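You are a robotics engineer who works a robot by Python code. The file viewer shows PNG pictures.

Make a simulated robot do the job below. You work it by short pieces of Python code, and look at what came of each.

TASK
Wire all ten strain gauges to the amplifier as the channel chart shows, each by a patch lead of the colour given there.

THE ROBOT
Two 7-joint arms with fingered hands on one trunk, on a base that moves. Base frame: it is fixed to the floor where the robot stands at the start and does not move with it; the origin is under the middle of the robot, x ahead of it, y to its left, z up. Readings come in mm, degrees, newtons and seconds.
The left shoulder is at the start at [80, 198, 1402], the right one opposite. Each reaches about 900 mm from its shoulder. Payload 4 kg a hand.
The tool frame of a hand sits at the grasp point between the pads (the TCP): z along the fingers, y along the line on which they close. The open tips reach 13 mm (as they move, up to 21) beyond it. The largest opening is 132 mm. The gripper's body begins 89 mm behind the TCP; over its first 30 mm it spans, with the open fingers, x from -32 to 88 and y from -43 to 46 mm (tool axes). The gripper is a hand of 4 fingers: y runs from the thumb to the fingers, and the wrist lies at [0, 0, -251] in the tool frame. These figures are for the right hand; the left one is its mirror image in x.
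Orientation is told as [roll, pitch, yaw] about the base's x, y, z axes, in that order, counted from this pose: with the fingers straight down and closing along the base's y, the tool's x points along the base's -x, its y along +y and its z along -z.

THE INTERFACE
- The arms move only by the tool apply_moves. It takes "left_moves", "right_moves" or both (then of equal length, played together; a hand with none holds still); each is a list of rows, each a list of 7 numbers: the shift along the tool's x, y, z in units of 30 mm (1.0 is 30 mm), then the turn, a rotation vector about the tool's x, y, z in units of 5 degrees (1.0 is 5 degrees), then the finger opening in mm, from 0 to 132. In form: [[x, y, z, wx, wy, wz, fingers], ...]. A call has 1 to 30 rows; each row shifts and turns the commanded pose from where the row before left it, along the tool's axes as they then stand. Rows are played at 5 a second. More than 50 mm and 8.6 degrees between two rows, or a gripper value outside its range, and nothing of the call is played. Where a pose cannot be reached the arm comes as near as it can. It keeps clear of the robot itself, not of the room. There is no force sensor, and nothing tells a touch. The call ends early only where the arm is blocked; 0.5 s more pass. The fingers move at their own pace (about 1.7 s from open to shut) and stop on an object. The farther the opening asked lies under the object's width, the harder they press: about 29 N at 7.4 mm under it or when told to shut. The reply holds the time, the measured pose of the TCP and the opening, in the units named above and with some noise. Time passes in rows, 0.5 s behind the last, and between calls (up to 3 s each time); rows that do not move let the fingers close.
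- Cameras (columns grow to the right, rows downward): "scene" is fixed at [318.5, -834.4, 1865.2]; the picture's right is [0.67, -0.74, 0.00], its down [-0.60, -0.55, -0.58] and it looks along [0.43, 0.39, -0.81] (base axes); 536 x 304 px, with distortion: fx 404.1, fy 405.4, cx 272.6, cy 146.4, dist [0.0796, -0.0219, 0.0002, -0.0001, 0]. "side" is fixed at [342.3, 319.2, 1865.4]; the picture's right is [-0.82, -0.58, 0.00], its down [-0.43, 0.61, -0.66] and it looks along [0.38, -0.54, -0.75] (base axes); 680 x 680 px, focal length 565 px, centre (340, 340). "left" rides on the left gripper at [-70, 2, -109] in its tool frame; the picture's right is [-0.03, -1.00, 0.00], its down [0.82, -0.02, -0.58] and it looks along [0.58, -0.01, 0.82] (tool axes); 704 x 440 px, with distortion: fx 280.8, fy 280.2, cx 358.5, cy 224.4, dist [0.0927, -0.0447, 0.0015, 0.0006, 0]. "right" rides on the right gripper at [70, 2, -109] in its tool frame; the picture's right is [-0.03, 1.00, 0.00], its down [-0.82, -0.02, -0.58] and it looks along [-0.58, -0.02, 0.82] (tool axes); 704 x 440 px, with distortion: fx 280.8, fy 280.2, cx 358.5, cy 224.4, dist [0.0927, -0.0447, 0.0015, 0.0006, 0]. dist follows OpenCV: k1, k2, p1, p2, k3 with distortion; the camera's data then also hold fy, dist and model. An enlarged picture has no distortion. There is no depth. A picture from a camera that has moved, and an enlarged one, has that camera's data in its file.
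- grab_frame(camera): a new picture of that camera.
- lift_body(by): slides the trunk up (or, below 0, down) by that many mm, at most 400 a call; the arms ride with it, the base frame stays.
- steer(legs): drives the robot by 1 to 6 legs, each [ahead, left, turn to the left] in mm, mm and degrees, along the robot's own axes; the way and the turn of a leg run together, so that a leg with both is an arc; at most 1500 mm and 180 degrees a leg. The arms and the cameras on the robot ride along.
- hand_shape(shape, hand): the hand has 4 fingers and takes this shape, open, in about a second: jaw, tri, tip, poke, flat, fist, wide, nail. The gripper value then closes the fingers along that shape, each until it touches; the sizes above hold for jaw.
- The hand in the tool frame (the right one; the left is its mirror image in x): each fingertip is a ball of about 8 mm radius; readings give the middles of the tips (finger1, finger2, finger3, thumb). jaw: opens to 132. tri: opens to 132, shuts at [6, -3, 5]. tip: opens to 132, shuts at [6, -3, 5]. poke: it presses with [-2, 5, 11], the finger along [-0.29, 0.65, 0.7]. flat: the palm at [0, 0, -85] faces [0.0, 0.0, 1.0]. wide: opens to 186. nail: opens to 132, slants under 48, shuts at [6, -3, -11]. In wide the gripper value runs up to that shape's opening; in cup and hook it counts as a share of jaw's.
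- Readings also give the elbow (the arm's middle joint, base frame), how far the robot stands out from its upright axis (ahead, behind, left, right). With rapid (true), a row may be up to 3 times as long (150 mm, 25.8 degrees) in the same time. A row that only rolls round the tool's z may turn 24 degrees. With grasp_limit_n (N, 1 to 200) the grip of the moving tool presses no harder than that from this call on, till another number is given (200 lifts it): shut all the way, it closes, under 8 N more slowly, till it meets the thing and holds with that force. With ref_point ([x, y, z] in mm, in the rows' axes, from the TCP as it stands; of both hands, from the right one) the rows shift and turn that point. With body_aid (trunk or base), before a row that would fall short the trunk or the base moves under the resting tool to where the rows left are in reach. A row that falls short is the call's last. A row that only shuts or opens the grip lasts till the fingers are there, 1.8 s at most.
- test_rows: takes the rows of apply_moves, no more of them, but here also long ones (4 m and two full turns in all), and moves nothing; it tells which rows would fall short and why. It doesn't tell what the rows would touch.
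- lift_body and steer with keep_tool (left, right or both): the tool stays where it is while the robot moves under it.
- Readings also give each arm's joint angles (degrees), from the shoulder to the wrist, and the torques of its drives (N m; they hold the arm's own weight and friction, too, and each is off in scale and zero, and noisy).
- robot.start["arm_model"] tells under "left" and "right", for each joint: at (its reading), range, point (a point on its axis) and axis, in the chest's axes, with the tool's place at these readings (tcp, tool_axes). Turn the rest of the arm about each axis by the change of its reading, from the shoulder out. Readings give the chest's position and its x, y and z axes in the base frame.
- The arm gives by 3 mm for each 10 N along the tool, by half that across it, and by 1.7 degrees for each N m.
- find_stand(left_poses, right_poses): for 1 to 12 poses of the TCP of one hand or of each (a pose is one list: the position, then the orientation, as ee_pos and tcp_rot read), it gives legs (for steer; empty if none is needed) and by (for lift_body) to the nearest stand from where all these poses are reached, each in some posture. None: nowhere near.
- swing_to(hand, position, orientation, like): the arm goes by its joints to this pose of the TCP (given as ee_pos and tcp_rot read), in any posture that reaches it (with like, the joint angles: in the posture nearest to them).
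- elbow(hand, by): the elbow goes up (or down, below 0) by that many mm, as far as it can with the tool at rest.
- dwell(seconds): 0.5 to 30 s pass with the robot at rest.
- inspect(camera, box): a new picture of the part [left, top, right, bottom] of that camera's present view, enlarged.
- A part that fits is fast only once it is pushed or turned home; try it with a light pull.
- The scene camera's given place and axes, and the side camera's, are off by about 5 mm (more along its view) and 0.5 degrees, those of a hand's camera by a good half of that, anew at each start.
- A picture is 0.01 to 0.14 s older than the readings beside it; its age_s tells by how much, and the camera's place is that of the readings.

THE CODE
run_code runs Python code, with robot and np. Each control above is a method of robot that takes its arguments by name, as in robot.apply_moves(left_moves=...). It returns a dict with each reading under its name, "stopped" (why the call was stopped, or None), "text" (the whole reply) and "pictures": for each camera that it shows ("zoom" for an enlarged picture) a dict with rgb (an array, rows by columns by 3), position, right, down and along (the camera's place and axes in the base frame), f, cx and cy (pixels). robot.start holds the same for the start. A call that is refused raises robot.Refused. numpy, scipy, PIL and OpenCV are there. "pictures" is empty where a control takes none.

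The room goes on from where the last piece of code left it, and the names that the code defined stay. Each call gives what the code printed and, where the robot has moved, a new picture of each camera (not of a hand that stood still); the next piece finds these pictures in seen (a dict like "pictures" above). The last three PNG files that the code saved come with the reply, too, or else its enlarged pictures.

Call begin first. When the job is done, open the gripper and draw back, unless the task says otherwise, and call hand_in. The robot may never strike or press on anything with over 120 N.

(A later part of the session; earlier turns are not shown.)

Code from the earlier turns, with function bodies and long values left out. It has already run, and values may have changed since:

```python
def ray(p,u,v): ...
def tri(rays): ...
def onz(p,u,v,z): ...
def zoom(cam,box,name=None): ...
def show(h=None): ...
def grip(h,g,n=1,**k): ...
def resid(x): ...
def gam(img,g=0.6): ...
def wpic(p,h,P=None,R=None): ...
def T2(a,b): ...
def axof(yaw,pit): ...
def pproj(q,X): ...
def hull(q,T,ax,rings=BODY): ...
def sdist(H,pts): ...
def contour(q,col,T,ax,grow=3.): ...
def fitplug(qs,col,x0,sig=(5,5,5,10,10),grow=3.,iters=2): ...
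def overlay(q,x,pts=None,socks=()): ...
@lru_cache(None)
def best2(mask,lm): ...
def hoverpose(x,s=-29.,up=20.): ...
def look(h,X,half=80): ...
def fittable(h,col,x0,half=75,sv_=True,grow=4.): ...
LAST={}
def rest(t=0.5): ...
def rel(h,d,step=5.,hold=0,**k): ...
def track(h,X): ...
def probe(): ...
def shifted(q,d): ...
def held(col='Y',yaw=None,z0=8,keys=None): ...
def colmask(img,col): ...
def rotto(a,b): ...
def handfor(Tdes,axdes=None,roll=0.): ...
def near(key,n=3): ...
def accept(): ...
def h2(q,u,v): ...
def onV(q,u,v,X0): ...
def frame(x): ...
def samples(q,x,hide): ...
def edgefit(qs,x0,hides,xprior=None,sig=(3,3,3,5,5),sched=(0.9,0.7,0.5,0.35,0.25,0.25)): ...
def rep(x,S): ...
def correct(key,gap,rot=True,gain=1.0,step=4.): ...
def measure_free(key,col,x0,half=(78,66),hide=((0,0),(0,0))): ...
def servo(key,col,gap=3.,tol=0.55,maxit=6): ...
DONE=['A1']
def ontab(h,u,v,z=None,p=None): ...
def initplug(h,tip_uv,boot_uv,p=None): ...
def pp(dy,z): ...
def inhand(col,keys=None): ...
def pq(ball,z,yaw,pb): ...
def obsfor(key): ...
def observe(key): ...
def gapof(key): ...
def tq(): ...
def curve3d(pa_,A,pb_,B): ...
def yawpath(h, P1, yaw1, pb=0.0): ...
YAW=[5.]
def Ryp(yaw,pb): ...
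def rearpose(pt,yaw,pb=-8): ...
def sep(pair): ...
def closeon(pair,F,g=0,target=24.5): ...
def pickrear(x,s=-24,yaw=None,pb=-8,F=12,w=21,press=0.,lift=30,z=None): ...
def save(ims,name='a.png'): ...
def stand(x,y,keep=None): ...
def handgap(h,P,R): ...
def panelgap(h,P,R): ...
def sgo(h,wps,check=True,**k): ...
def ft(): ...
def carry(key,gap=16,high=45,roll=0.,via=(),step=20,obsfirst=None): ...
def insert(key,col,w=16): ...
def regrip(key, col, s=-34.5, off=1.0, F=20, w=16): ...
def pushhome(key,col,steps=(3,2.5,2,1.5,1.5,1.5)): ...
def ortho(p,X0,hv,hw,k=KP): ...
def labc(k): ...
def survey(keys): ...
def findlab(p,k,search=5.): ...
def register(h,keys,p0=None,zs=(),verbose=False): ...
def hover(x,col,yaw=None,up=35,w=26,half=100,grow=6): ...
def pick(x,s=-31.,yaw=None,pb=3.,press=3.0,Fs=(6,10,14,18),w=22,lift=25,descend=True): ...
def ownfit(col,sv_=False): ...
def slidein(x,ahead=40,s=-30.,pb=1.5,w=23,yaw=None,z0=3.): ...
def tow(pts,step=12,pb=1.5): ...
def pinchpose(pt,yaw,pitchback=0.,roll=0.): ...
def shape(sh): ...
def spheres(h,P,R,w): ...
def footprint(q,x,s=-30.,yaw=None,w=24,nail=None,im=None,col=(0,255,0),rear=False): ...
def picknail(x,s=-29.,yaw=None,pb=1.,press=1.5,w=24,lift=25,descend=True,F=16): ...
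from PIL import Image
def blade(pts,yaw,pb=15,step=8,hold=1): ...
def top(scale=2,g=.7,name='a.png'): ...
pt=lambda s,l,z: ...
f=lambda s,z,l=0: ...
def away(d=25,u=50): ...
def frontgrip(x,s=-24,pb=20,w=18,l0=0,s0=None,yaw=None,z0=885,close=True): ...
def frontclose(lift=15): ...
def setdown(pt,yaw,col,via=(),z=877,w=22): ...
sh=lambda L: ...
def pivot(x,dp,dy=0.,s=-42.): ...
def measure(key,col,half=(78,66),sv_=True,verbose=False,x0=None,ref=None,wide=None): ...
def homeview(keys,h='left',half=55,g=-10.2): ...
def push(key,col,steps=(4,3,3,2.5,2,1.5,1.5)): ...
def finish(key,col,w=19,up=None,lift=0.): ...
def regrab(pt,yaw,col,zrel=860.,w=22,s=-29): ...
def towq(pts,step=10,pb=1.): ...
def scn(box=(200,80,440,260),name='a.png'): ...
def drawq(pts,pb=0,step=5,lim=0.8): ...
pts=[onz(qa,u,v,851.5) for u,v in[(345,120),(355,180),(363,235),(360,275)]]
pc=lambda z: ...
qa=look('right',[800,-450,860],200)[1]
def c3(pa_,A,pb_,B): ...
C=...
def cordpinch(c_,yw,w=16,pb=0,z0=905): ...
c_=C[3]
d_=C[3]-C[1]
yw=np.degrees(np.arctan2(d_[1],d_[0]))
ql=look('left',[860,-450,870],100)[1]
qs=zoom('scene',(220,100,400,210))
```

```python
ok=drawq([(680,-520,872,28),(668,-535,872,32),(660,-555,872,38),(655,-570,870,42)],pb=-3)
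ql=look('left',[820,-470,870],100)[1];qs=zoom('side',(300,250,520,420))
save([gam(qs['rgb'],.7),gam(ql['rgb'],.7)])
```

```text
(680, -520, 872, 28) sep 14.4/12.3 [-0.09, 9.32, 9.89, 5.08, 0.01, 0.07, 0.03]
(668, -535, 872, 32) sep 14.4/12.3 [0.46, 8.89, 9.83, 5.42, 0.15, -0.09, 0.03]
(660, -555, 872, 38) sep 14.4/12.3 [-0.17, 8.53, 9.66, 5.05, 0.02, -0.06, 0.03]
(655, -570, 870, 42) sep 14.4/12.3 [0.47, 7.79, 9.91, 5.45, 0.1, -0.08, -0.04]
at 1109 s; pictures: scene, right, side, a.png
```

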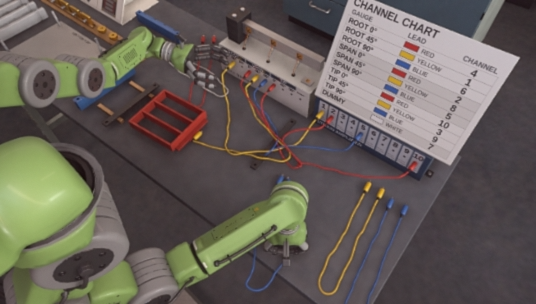

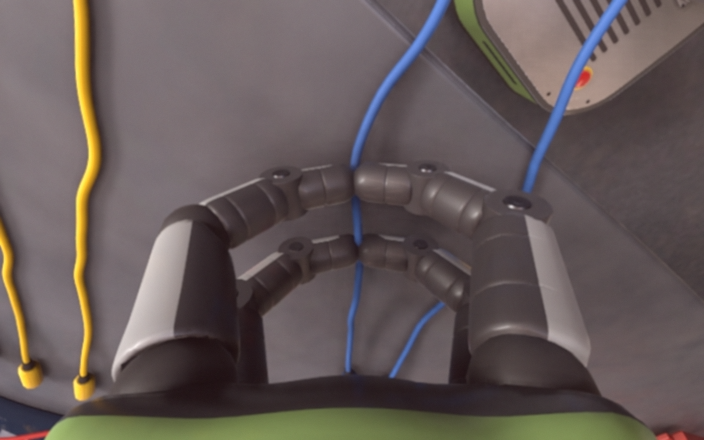

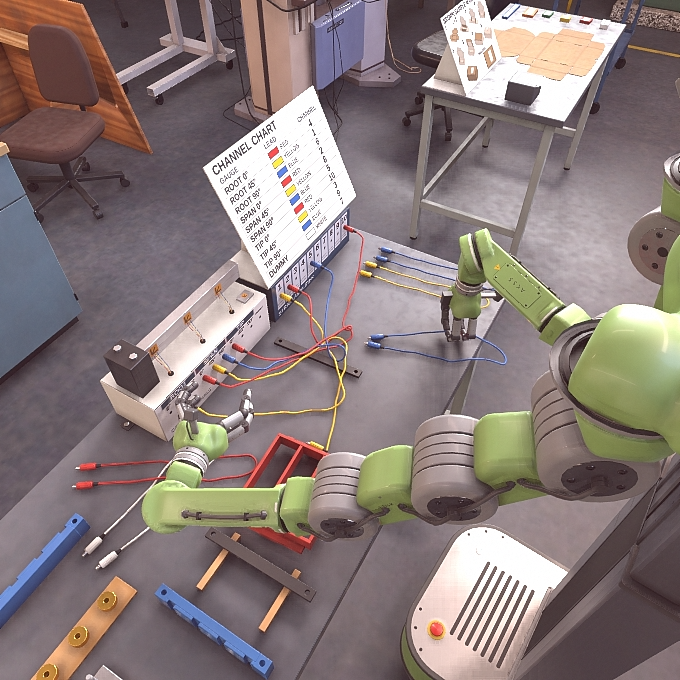

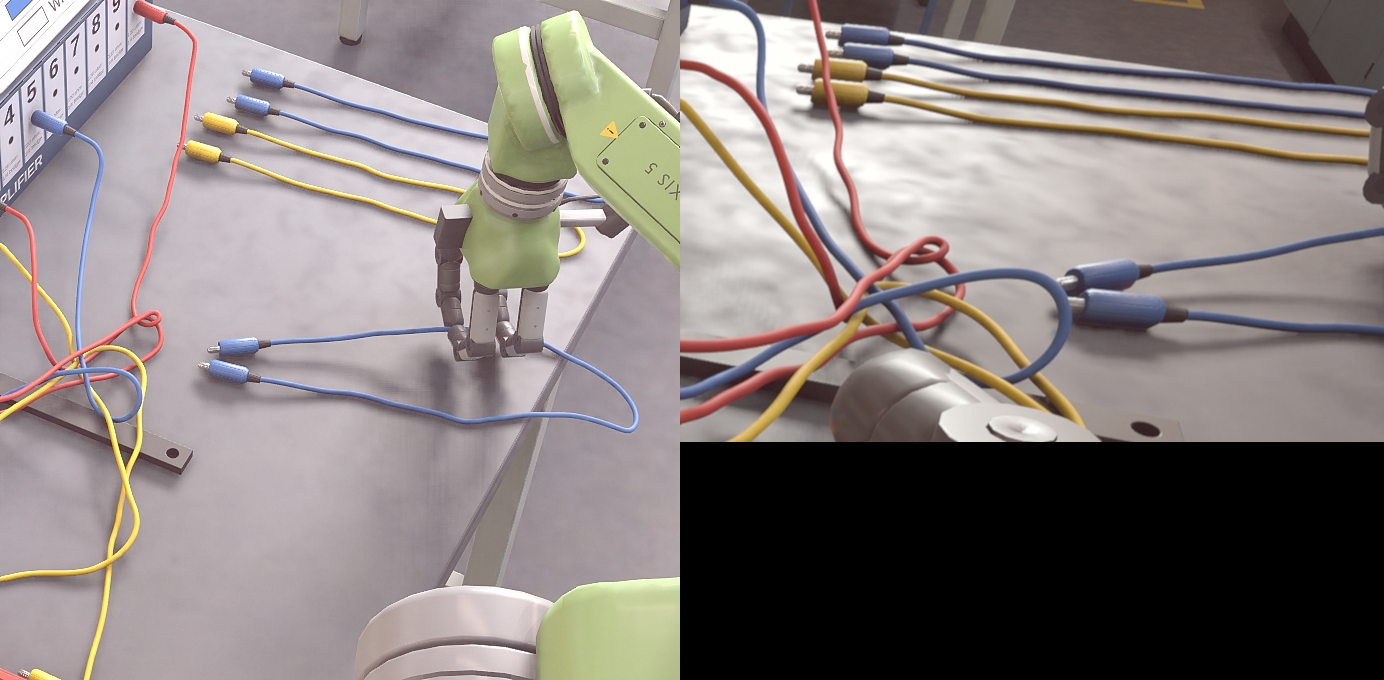

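```python
ok=drawq([(662,-568,878,28),(675,-562,878,14),(695,-556,872,4),(698,-555,862,4)],pb=-1)
grip('right',30,2,grasp_limit_n=200);rest(.8)
sgo('right',[pinchpose([698,-555,925],4,-1),pinchpose([790,-500,950],10,0)],g=44,step=12,hold=3);YAW[0]=10
q=top()
```

```text
(662, -568, 878, 28) sep 14.4/12.3 [0.44, 8.16, 9.98, 5.79, 0.15, -0.04, -0.08]
(675, -562, 878, 14) sep 14.4/12.3 [0.48, 8.61, 9.94, 5.14, 0.17, -0.07, -0.01]
(695, -556, 872, 4) sep 14.4/12.3 [0.41, 10.03, 10.04, 5.39, 0.11, -0.1, -0.02]
(698, -555, 862, 4) sep 14.4/12.3 [0.55, 10.62, 9.52, 4.85, 0.07, 0.07, -0.09]
at 1120 s; pictures: scene, right, side, a.png
```

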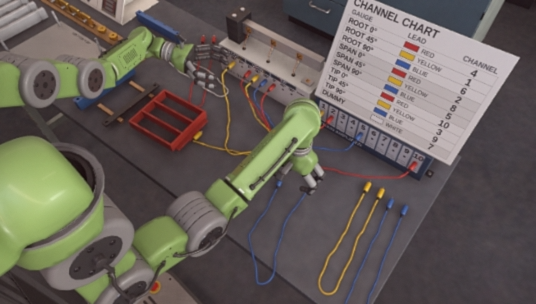

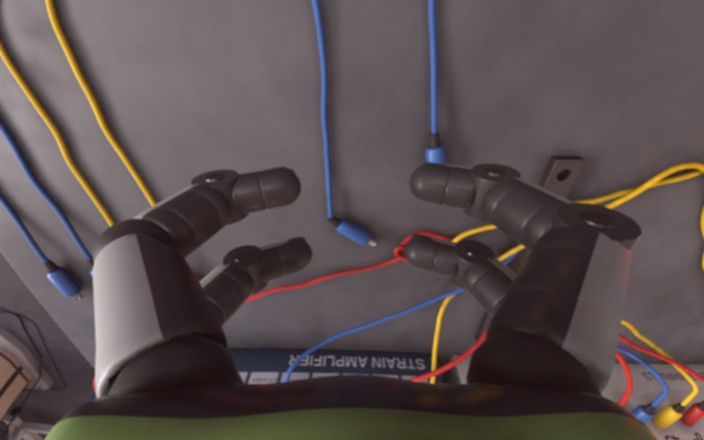

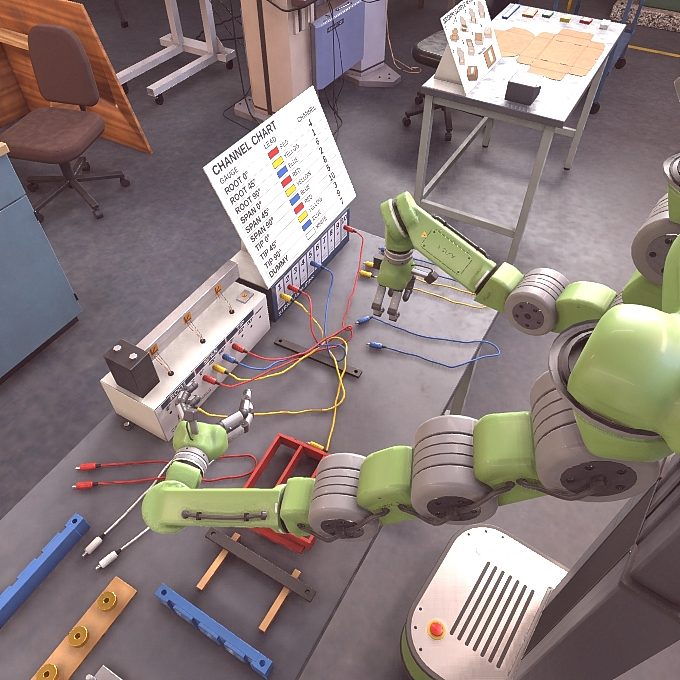

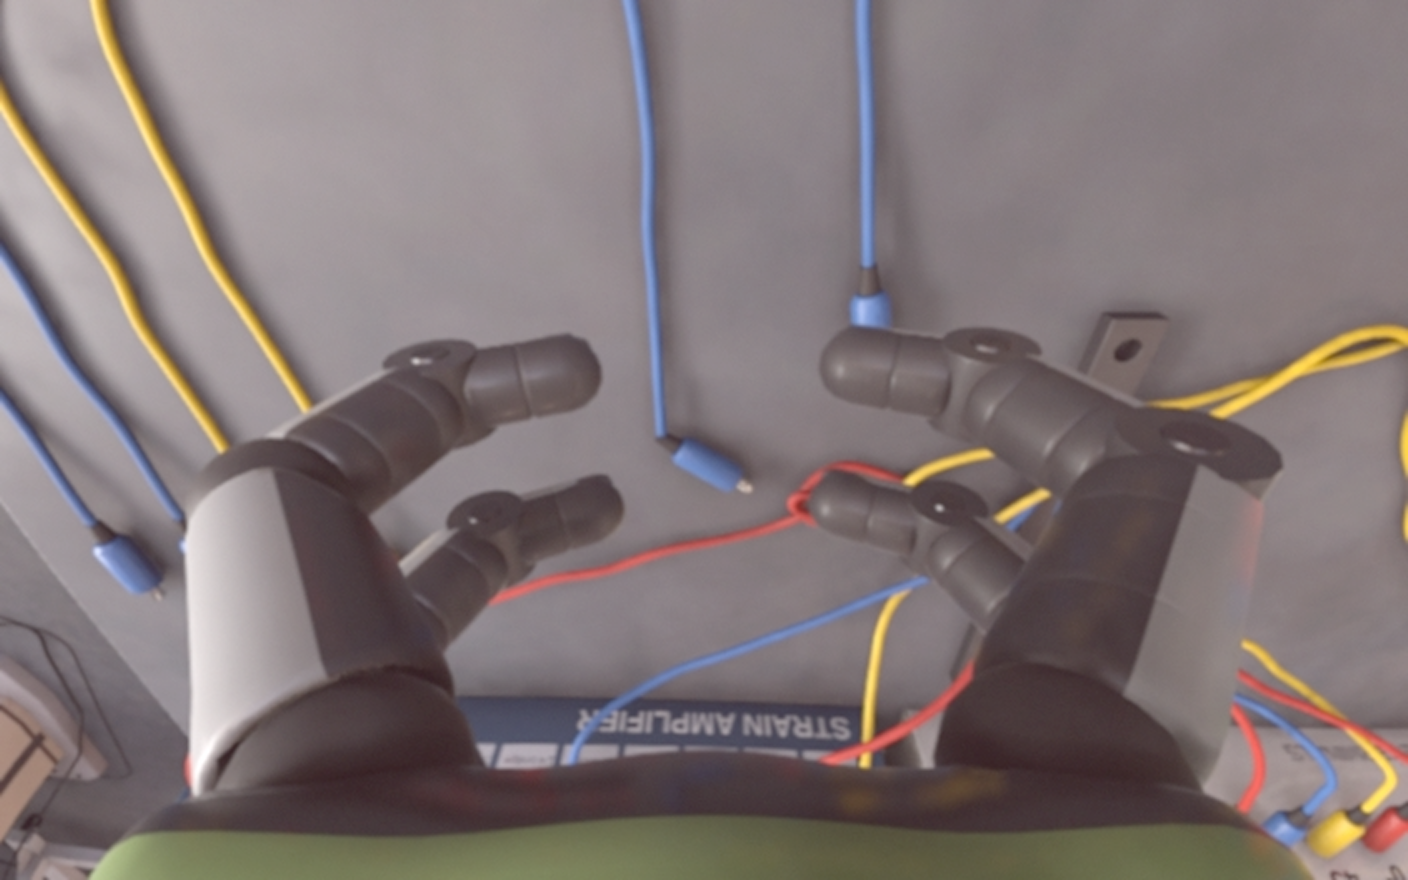

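```python
x0=initplug('right',(376,244),(331,219),q);print(x0)
xb=hover(x0,'B',up=55,w=24,grow=7)
ok=frontgrip(xb,s=-26,pb=18,w=20);print(ok)
if ok:
    Image.open('a.png').save('b.png')
    xb=setdown([850,-520],8,'B',via=[(842,-508,875,35)],z=873)
```

```text
[ 856.34 -472.36  855.2    63.68    0.  ]
table fit [ 855.8  -471.94  855.2    62.59   -0.  ] [66.]
front sep 35.8 z -10.5 rear sep 36.8 z -11.3 tcp z 857.2 j3 11.88 j4 5.1
front sep 26.0 z -11.7 rear sep 10.8 z -11.8 tcp z 868.6 j3 10.83 j4 5.09
True
front sep 24.5 z -12.1 rear sep 10.8 z -11.8 tcp z 868.8 j3 10.93 j4 4.91
table fit [ 874.95 -515.41  855.2     6.38    0.  ] [38.]
table fit [ 875.05 -517.49  855.2     5.6     0.  ] [48.]
at 1142 s; pictures: scene, right, side, b.png, a.png
```

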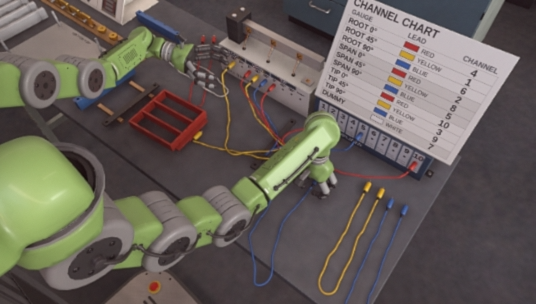

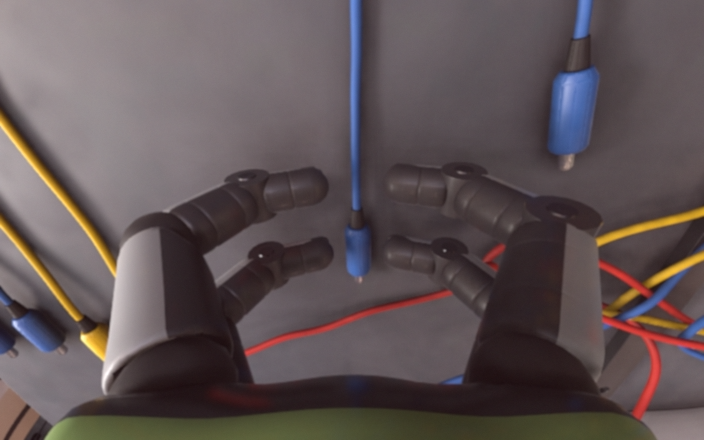

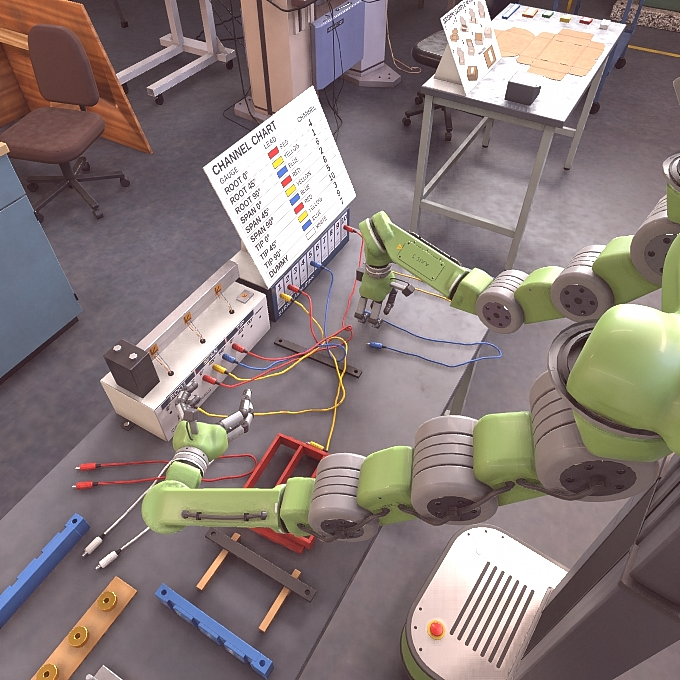

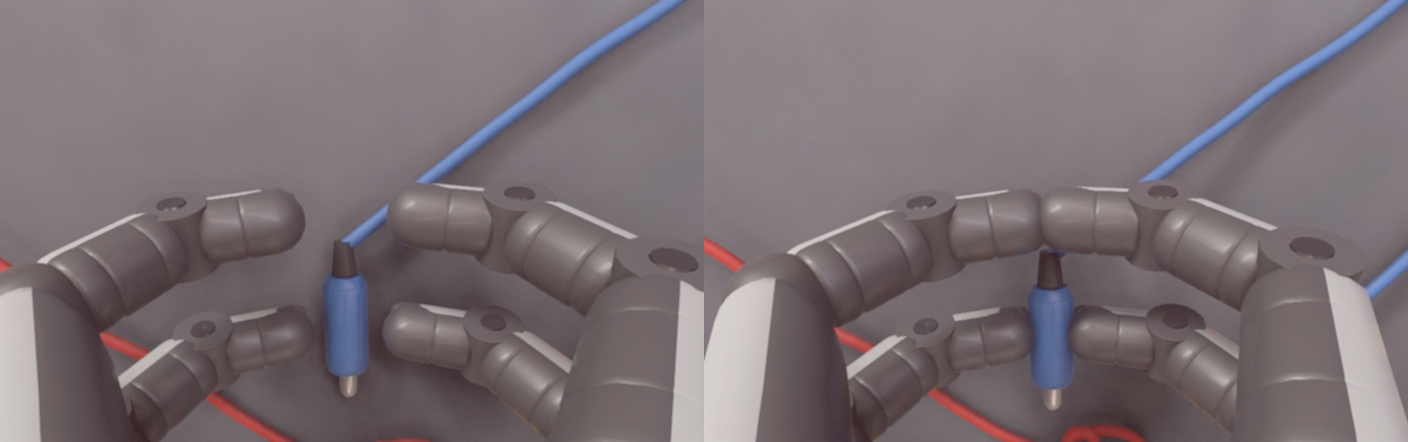

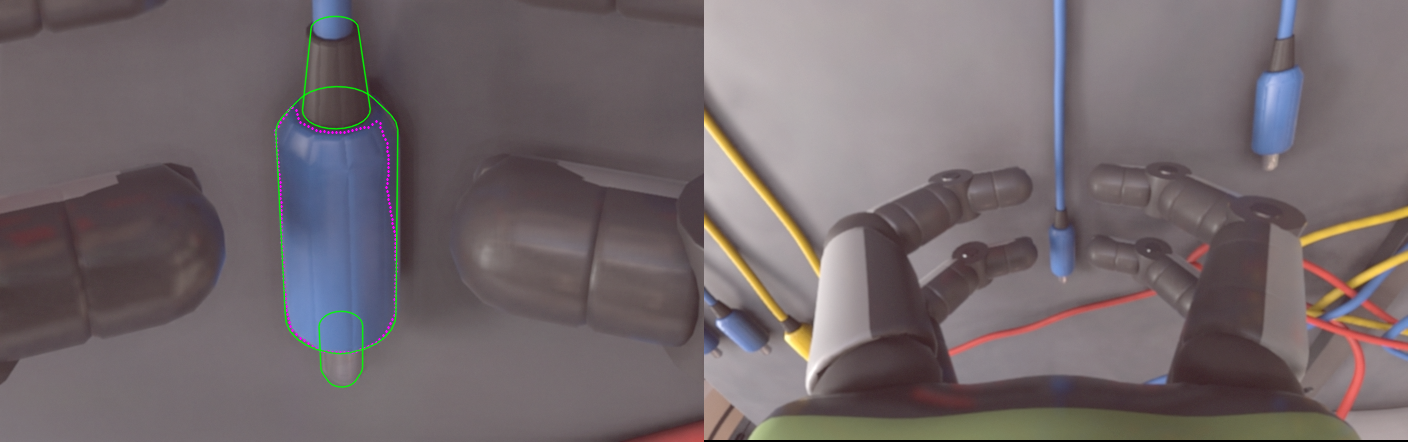

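```python
ok=picknail(xb,s=-31,w=22,descend=False);print(ok)
if ok:
    towq([(850,-522,935,5),(885,-550,945,3)],step=12,pb=0)
    stand(447,-290,keep='both');show()
    carry('A6',roll=22,high=25,obsfirst=False)
    x=measure('A6','B')
```

```text
down front sep 38.9 z -11.3 rear sep 38.5 z -10.7 tcp z 848.5 j3 9.54 j4 4.76
5N front sep 23.8 z -10.8 rear sep 15.4 z -10.2 tcp z 848.4 j3 9.33 j4 4.82
9N front sep 22.9 z -10.9 rear sep 13.7 z -10.6 tcp z 848.3 j3 10.07 j4 4.83
up front sep 22.9 z -10.9 rear sep 13.7 z -10.6 tcp z 871.3 j3 9.98 j4 5.17
firm front sep 21.7 z -12.0 rear sep 12.2 z -11.0 tcp z 871.3 j3 10.56 j4 5.39
True
(850, -522, 935, 5) sep 21.7/12.2 [0.45, 23.49, 10.48, 5.2, 0.0, 0.01, -0.03]
(885, -550, 945, 3) sep 21.7/12.2 [0.03, 25.05, 11.25, 5.61, -0.04, 0.07, -0.01]
base [446.4, -295.1, -0.4]
left [901.8, -73.9, 969.9] [-1.1, -80.1, -62.9] w 91.1 q [43.6, -0.5, 6.8, 88.0, 133.4, -137.8, 53.8] el [566.1, -63.0, 1027.5]
right [864.7, -552.0, 933.3] [0.3, 0.1, 3.0] w 2.1 q [9.5, -20.5, 50.3, 88.4, 105.0, 165.0, 2.0] el [582.1, -504.4, 1075.5]
base [446.4, -295.1, -0.4] chest [451.1, -295.2, 1358.0] t 1157.2
left [931.5, -426.6, 974.6] [-0.4, -81.8, -69.6] w 91.1 q [-16.4, -5.7, 6.8, 93.4, 94.0, -63.9, 28.7] el [551.7, -106.6, 1022.3]
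base [446.3, -295.1, -0.4] chest [450.1, -296.2, 1358.5] t 1163.0
front sep 21.7 z -12.0 rear sep 11.8 z -10.8 tcp z 910.4 j3 10.87 j4 5.46
A6 gap 15.33 left 0.62 up 0.78 yaw 1.17 pitch 1.09 [[57, 14, 20], [24, 16, 21]] tip/tool [-49.2   0.7  -8. ] socks A6 7 / A4a5A6a6A7 11
at 1165 s; pictures: scene, right, left, side, a.png
```

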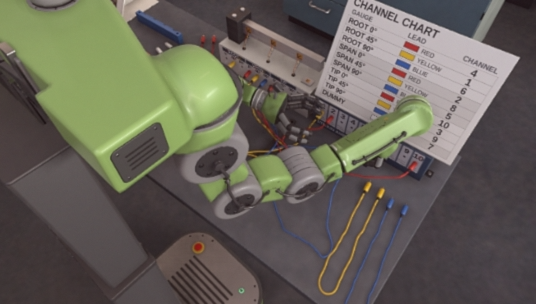

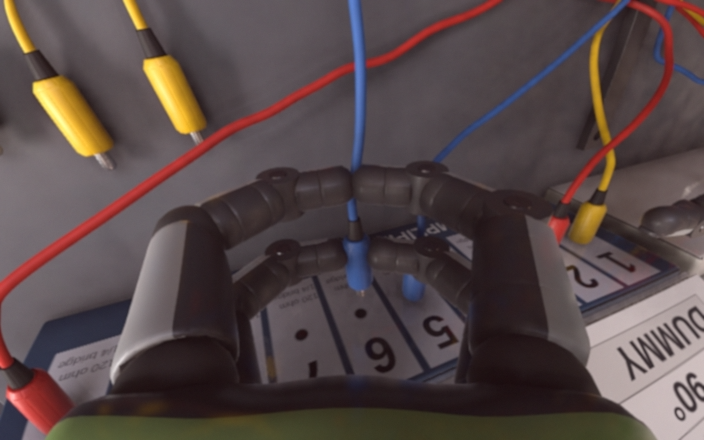

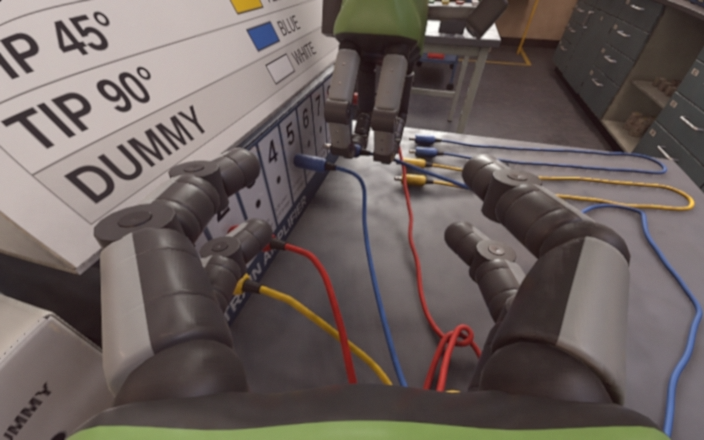

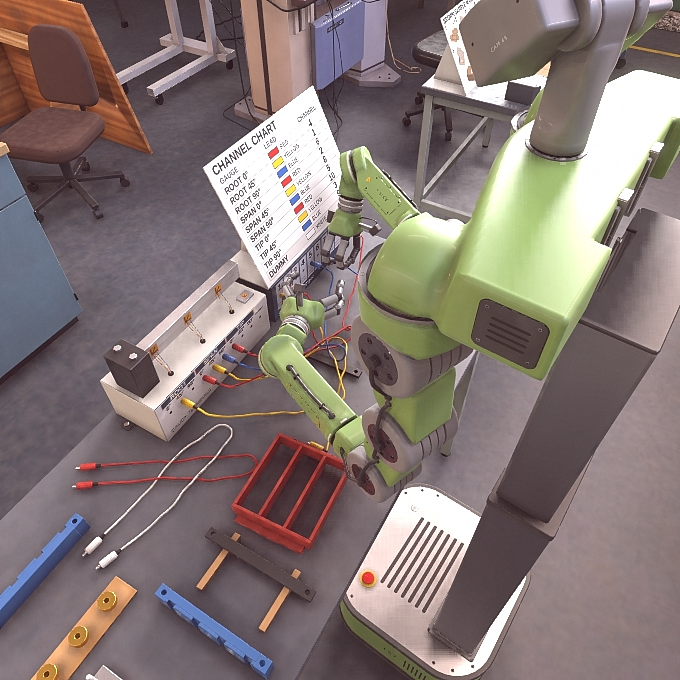

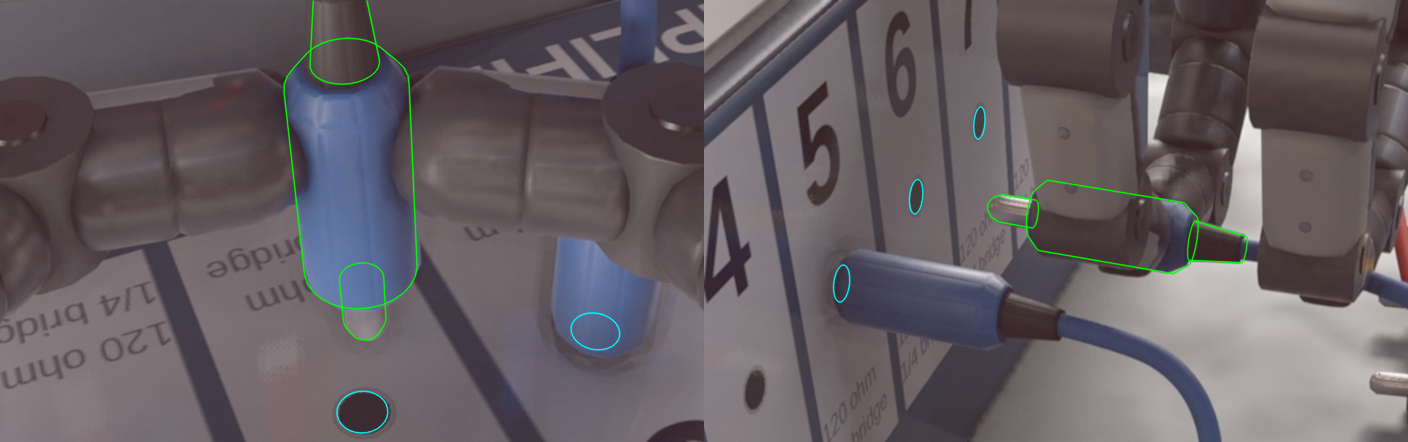

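```python
print(insert('A6','B',w=22));print(DONE)
save(homeview(['A5','A6'],half=42),'b.png')
```

```text
A6 gap 7.37 left 0.52 up -0.06 yaw 0.54 pitch -0.18 [[52, 15, 34], [18, 22, 28]] tip/tool [-49.2   1.1  -8.2] socks A6 7 / A4a5A6a6 9
A6 gap 2.90 left -0.04 up 0.22 yaw 0.25 pitch -1.07 [[61, 11, 32], [13, 24, 20]] tip/tool [-49.2   0.6  -7.8] socks  5 / A4a5A6a6 8
A6 gap -3.30 left 0.90 up -1.02 yaw 3.11 pitch -0.77 [[61, 0, 27], [20, 6, 31]] tip/tool [-50.4   1.8  -6.4] socks  5 / A4a4a5A9 7
    cmd 4.0 j2 21.6 j6 0.14 j1 -0.2 sep 21.7
A6 gap -4.52 left 0.27 up -0.45 yaw 1.15 pitch -0.47 [[61, 0, 33], [14, 1, 29]] tip/tool [-49.1   1.3  -7.6] socks  5 / A4a4a5A8A9 9
    cmd 7.0 j2 24.0 j6 -0.04 j1 -0.7 sep 21.7
A6 gap -6.66 left 0.89 up -0.62 yaw 2.92 pitch 0.86 [[53, 0, 28], [15, 0, 30]] tip/tool [-49.7   2.2  -7.6] socks  5 / A4a4a5A8 7
    cmd 10.0 j2 26.4 j6 -0.41 j1 -0.4 sep 22.1
A6 gap -10.29 left 0.86 up 0.21 yaw 2.13 pitch 0.91 [[52, 0, 33], [10, 0, 30]] tip/tool [-49.    2.4  -8. ] socks  5 / A4a4a5A8 7
    cmd 12.5 j2 26.0 j6 -0.51 j1 -0.4 sep 22.1
A6 gap -11.04 left 0.98 up -0.32 yaw 1.60 pitch 0.43 [[57, 0, 34], [12, 0, 25]] tip/tool [-49.4   2.1  -7.6] socks  5 / A4a4a5A8 7
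    cmd 14.5 j2 26.8 j6 -0.69 j1 -0.8 sep 22.1
A6 gap -11.08 left 0.95 up -0.33 yaw 1.23 pitch 0.50 [[55, 0, 31], [17, 0, 32]] tip/tool [-50.3   1.9  -7.8] socks  5 / A4a5A8 6
   pull j6 0.84
   seat j6 -1.22
A6 gap -9.77 left 0.18 up 0.65 yaw 1.56 pitch 0.06 | gap -10.04 left -0.08 up 0.54 yaw 0.67 pitch 0.94 [[108, 0, 26], [102, 0, 32]]
True
['A1', 'G2', 'A2', 'A5', 'G4', 'G5', 'G6', 'G7', 'A10', 'A6']
at 1177 s; pictures: scene, right, side, a.png, b.png
```

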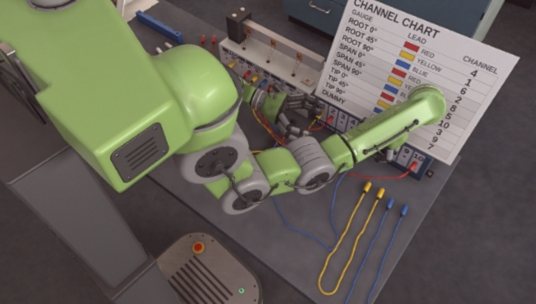

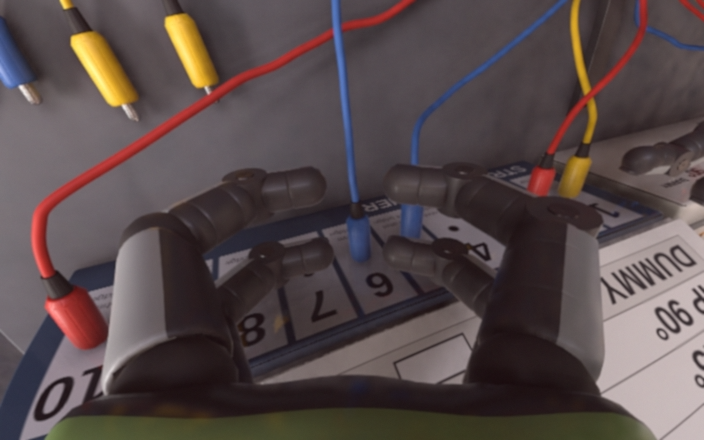

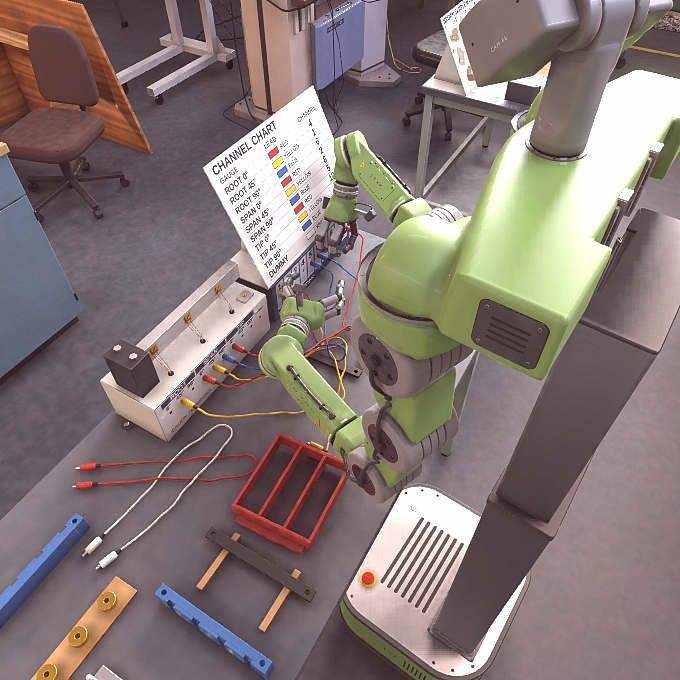

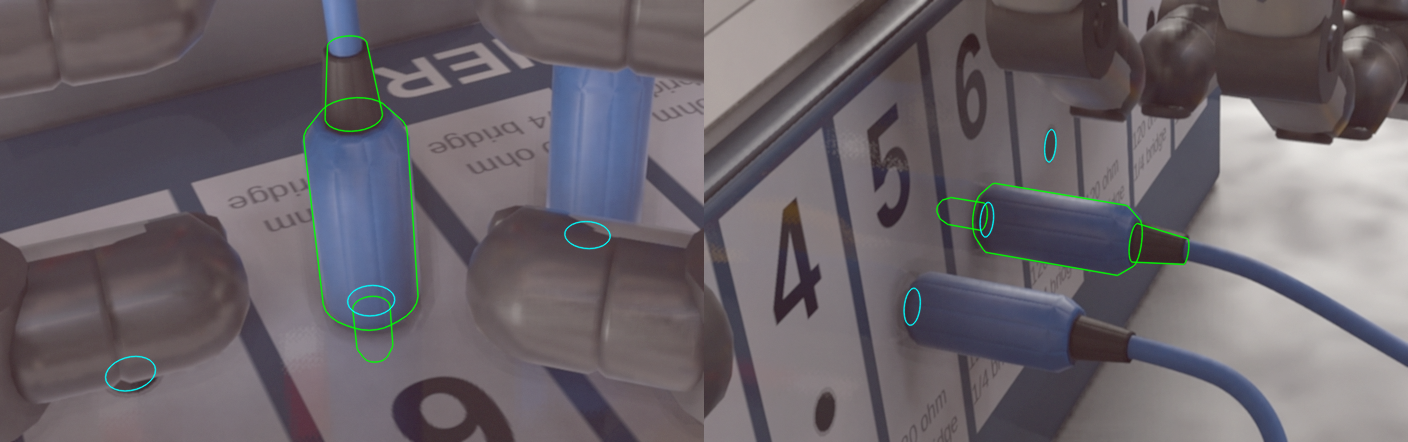

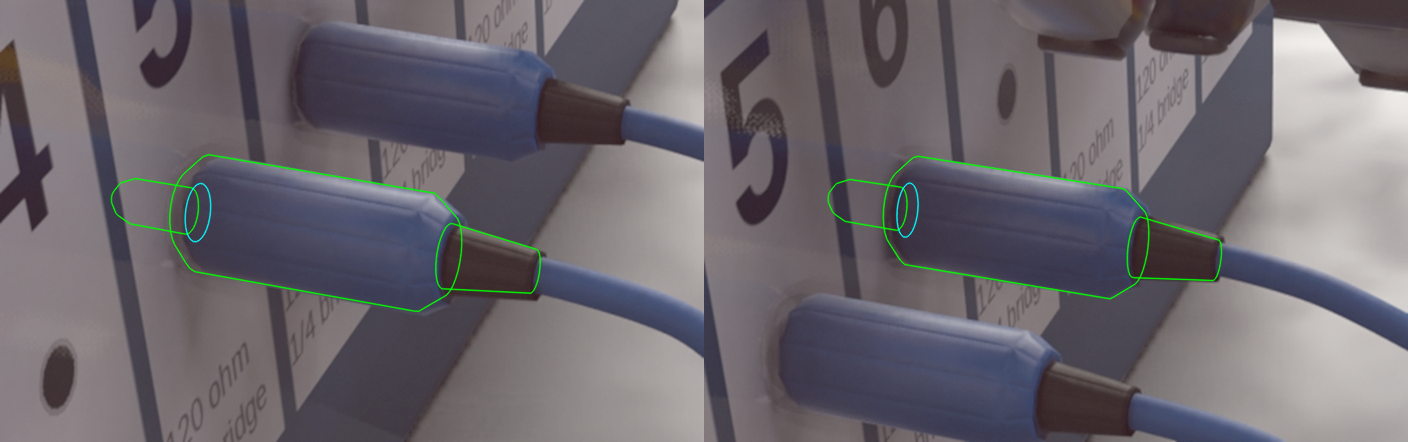

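```python
away();observe('G7')
sgo('right',[pinchpose([890,-500,985],5,0)],g=44,step=25,hold=0);YAW[0]=5
stand(290,-260,keep='both')
sgo('right',[pinchpose([780,-440,955],10,0)],g=44,step=20,hold=3);YAW[0]=10
q=top()
```

```text
left [900.8, -73.2, 973.4] [0.6, -82.3, -70.7] w 91.1 q [42.6, 3.7, 7.7, 80.6, 142.4, -147.6, 58.6] el [586.8, -42.2, 1034.0]
base [446.3, -295.1, -0.4] chest [450.5, -295.3, 1359.0] t 1181.9
base [290.0, -257.2, -0.3]
at 1190 s; pictures: scene, right, left, side, a.png
```

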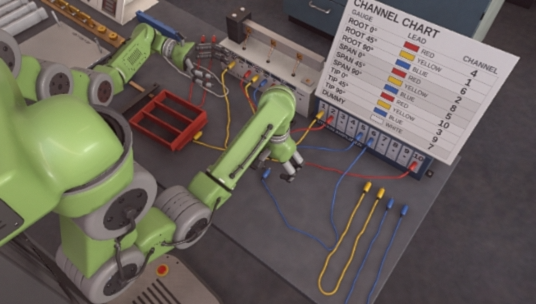

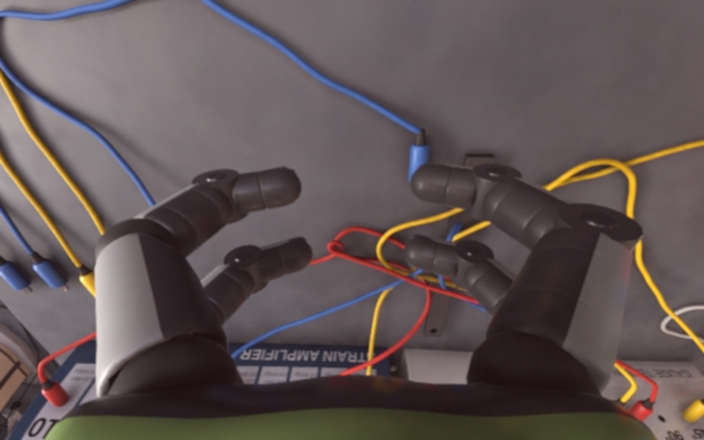

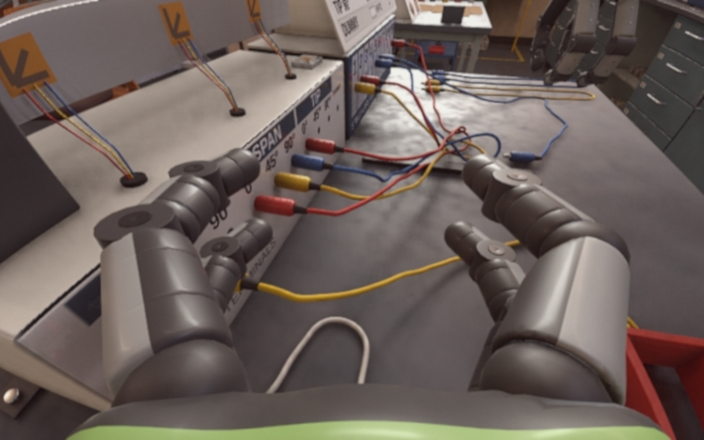

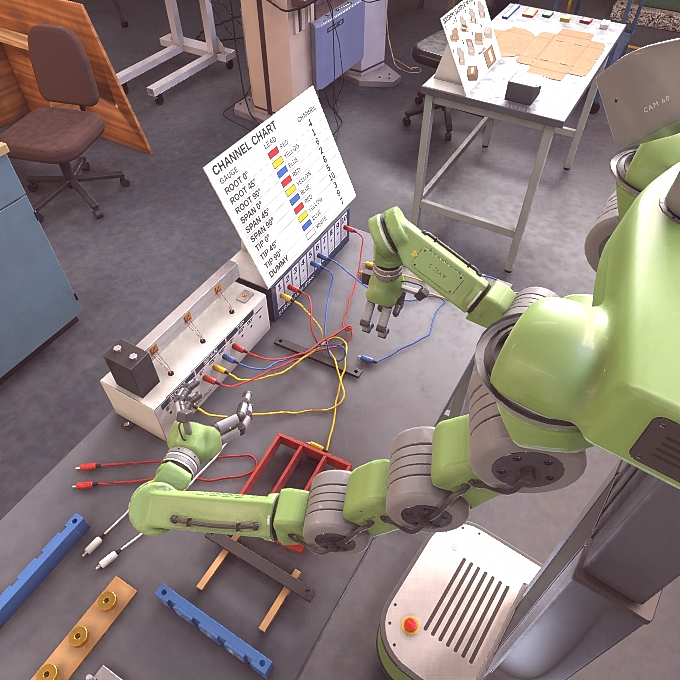

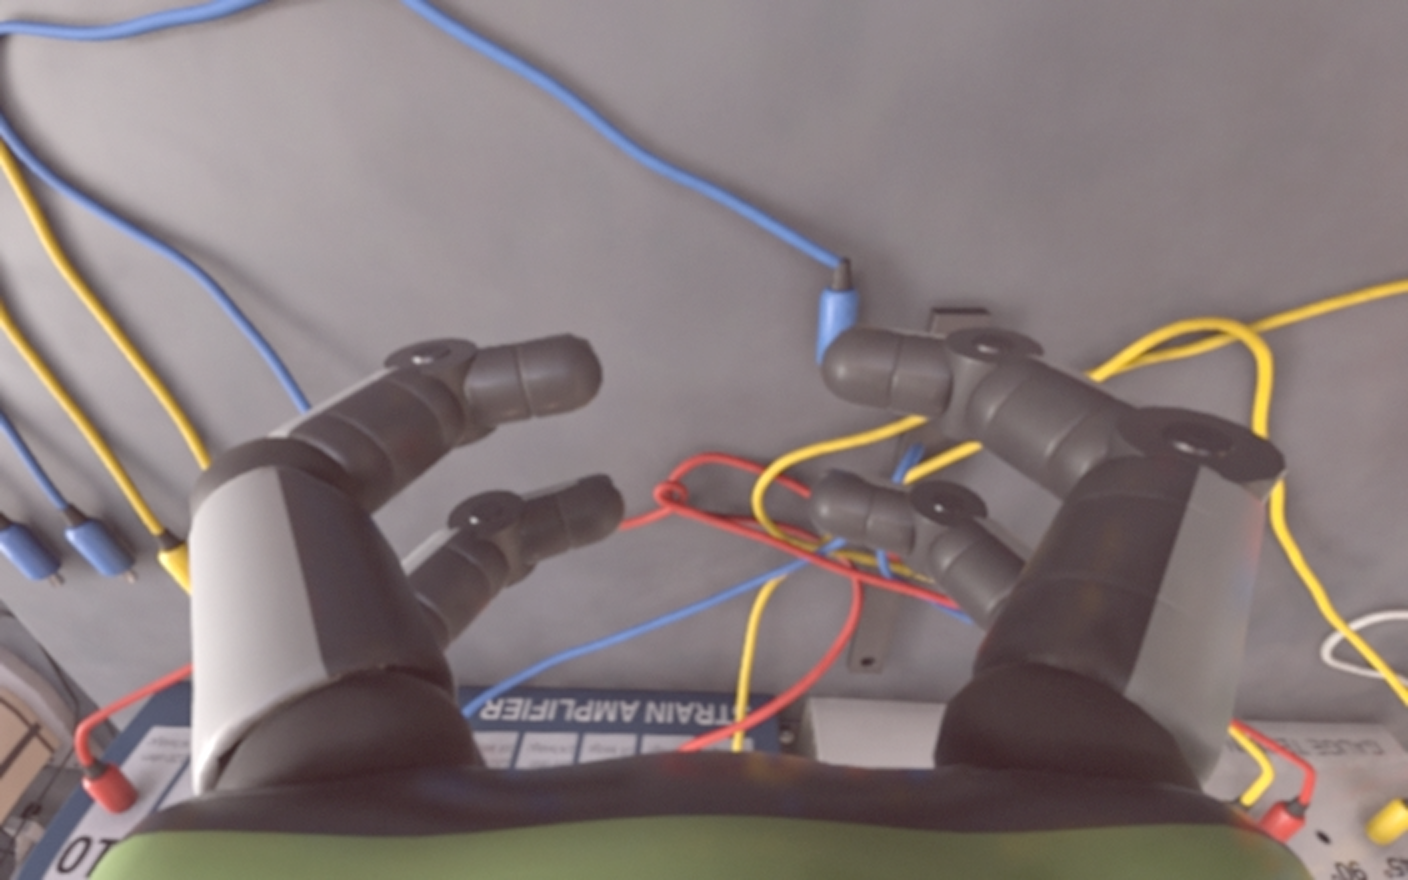

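```python
bt=onz(q,421,129,855.2);print(bt)
x0=np.array([*(bt+50*axof(8,0)),8,0])
xb=hover(x0,'B',up=70,w=44,grow=9)
z_=look('right',xb[:3]-30*axof(xb[3],0),130)[1]
save([footprint(z_,xb,-33,w=18),LAST['tab']])
```

```text
[ 745.56 -401.27  855.2 ]
table fit [ 794.99 -390.9   855.2    10.77   -0.  ] [61.]
at 1192 s; pictures: scene, right, side, a.png
```

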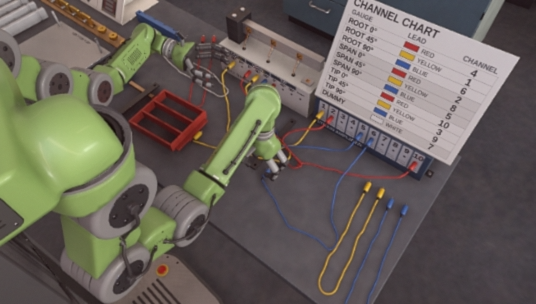

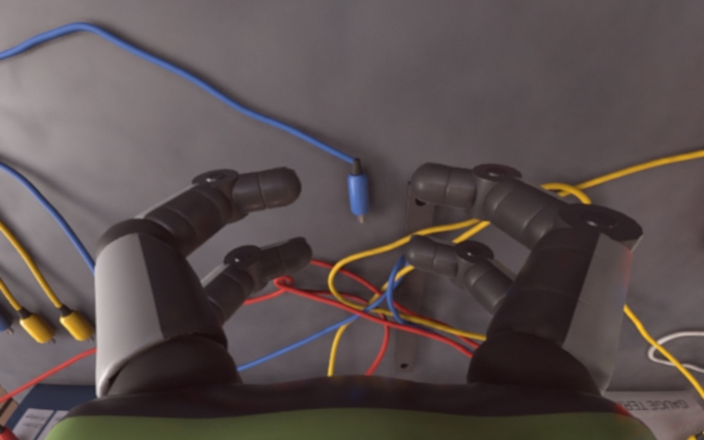

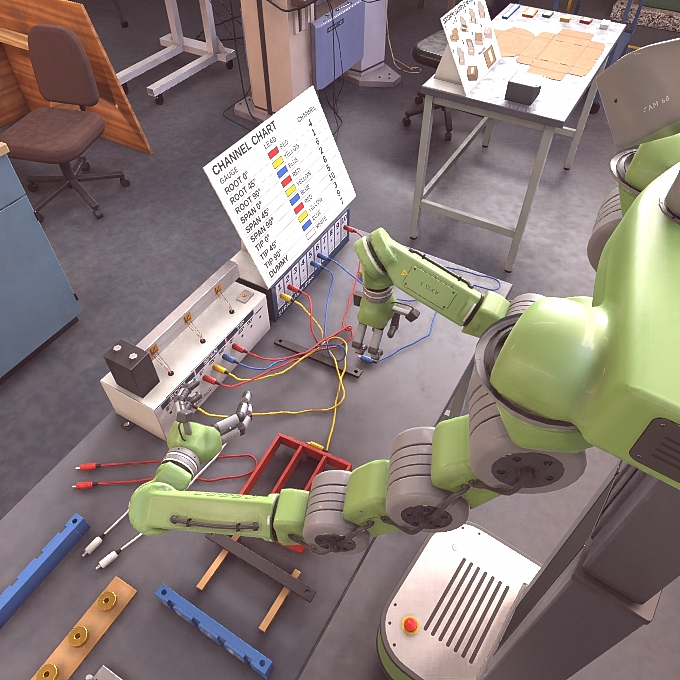

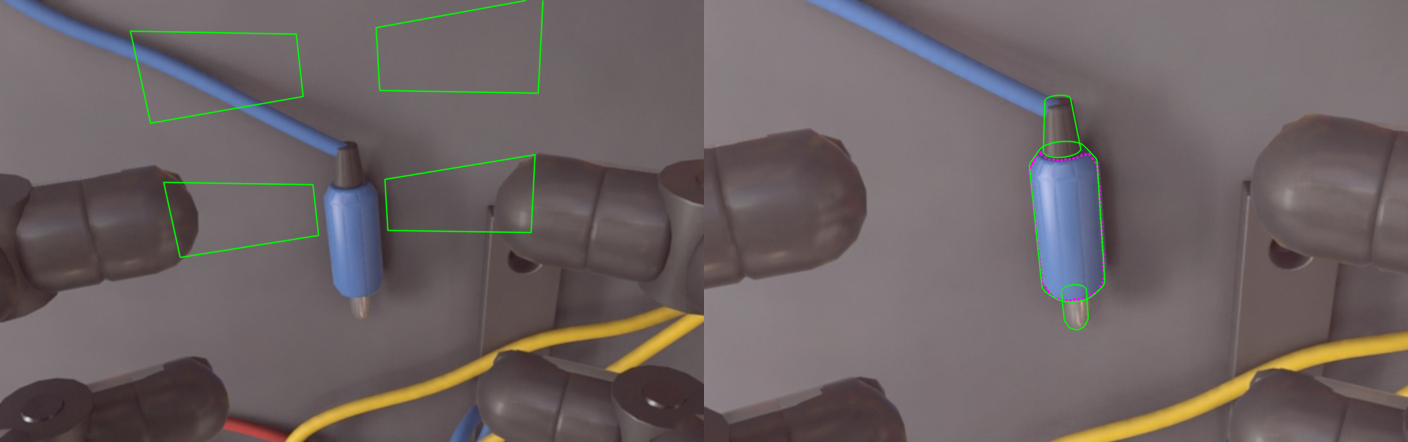

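```python
ok=frontgrip(xb,s=-29,pb=16,w=18);print(ok)
if ok:
    xb=setdown([748,-392],70,'B',via=[(755,-395,875,40)],z=873)
    Image.open('a.png').save('b.png')
    ok=picknail(xb,s=-31,w=22,descend=False);print(ok)
```

```text
front sep 31.9 z -11.4 rear sep 33.7 z -11.4 tcp z 856.0 j3 11.45 j4 5.39
front sep 23.2 z -10.9 rear sep 10.8 z -11.7 tcp z 867.4 j3 11.21 j4 4.62
True
front sep 23.2 z -10.9 rear sep 10.8 z -11.7 tcp z 867.3 j3 11.25 j4 5.7
table fit [ 754.89 -364.68  855.2    68.92    0.  ] [56.]
table fit [ 756.66 -363.95  855.2    68.33    0.  ] [33.]
down front sep 38.4 z -10.8 rear sep 37.2 z -10.6 tcp z 847.4 j3 10.14 j4 5.2
5N front sep 24.9 z -11.8 rear sep 15.6 z -10.9 tcp z 846.1 j3 10.25 j4 4.99
9N front sep 24.9 z -11.8 rear sep 14.2 z -11.0 tcp z 846.0 j3 10.72 j4 5.31
up front sep 24.9 z -11.8 rear sep 14.2 z -11.0 tcp z 871.1 j3 10.86 j4 5.43
firm front sep 23.2 z -11.8 rear sep 12.5 z -11.4 tcp z 871.4 j3 11.02 j4 5.12
True
at 1217 s; pictures: scene, right, side, b.png, a.png
```

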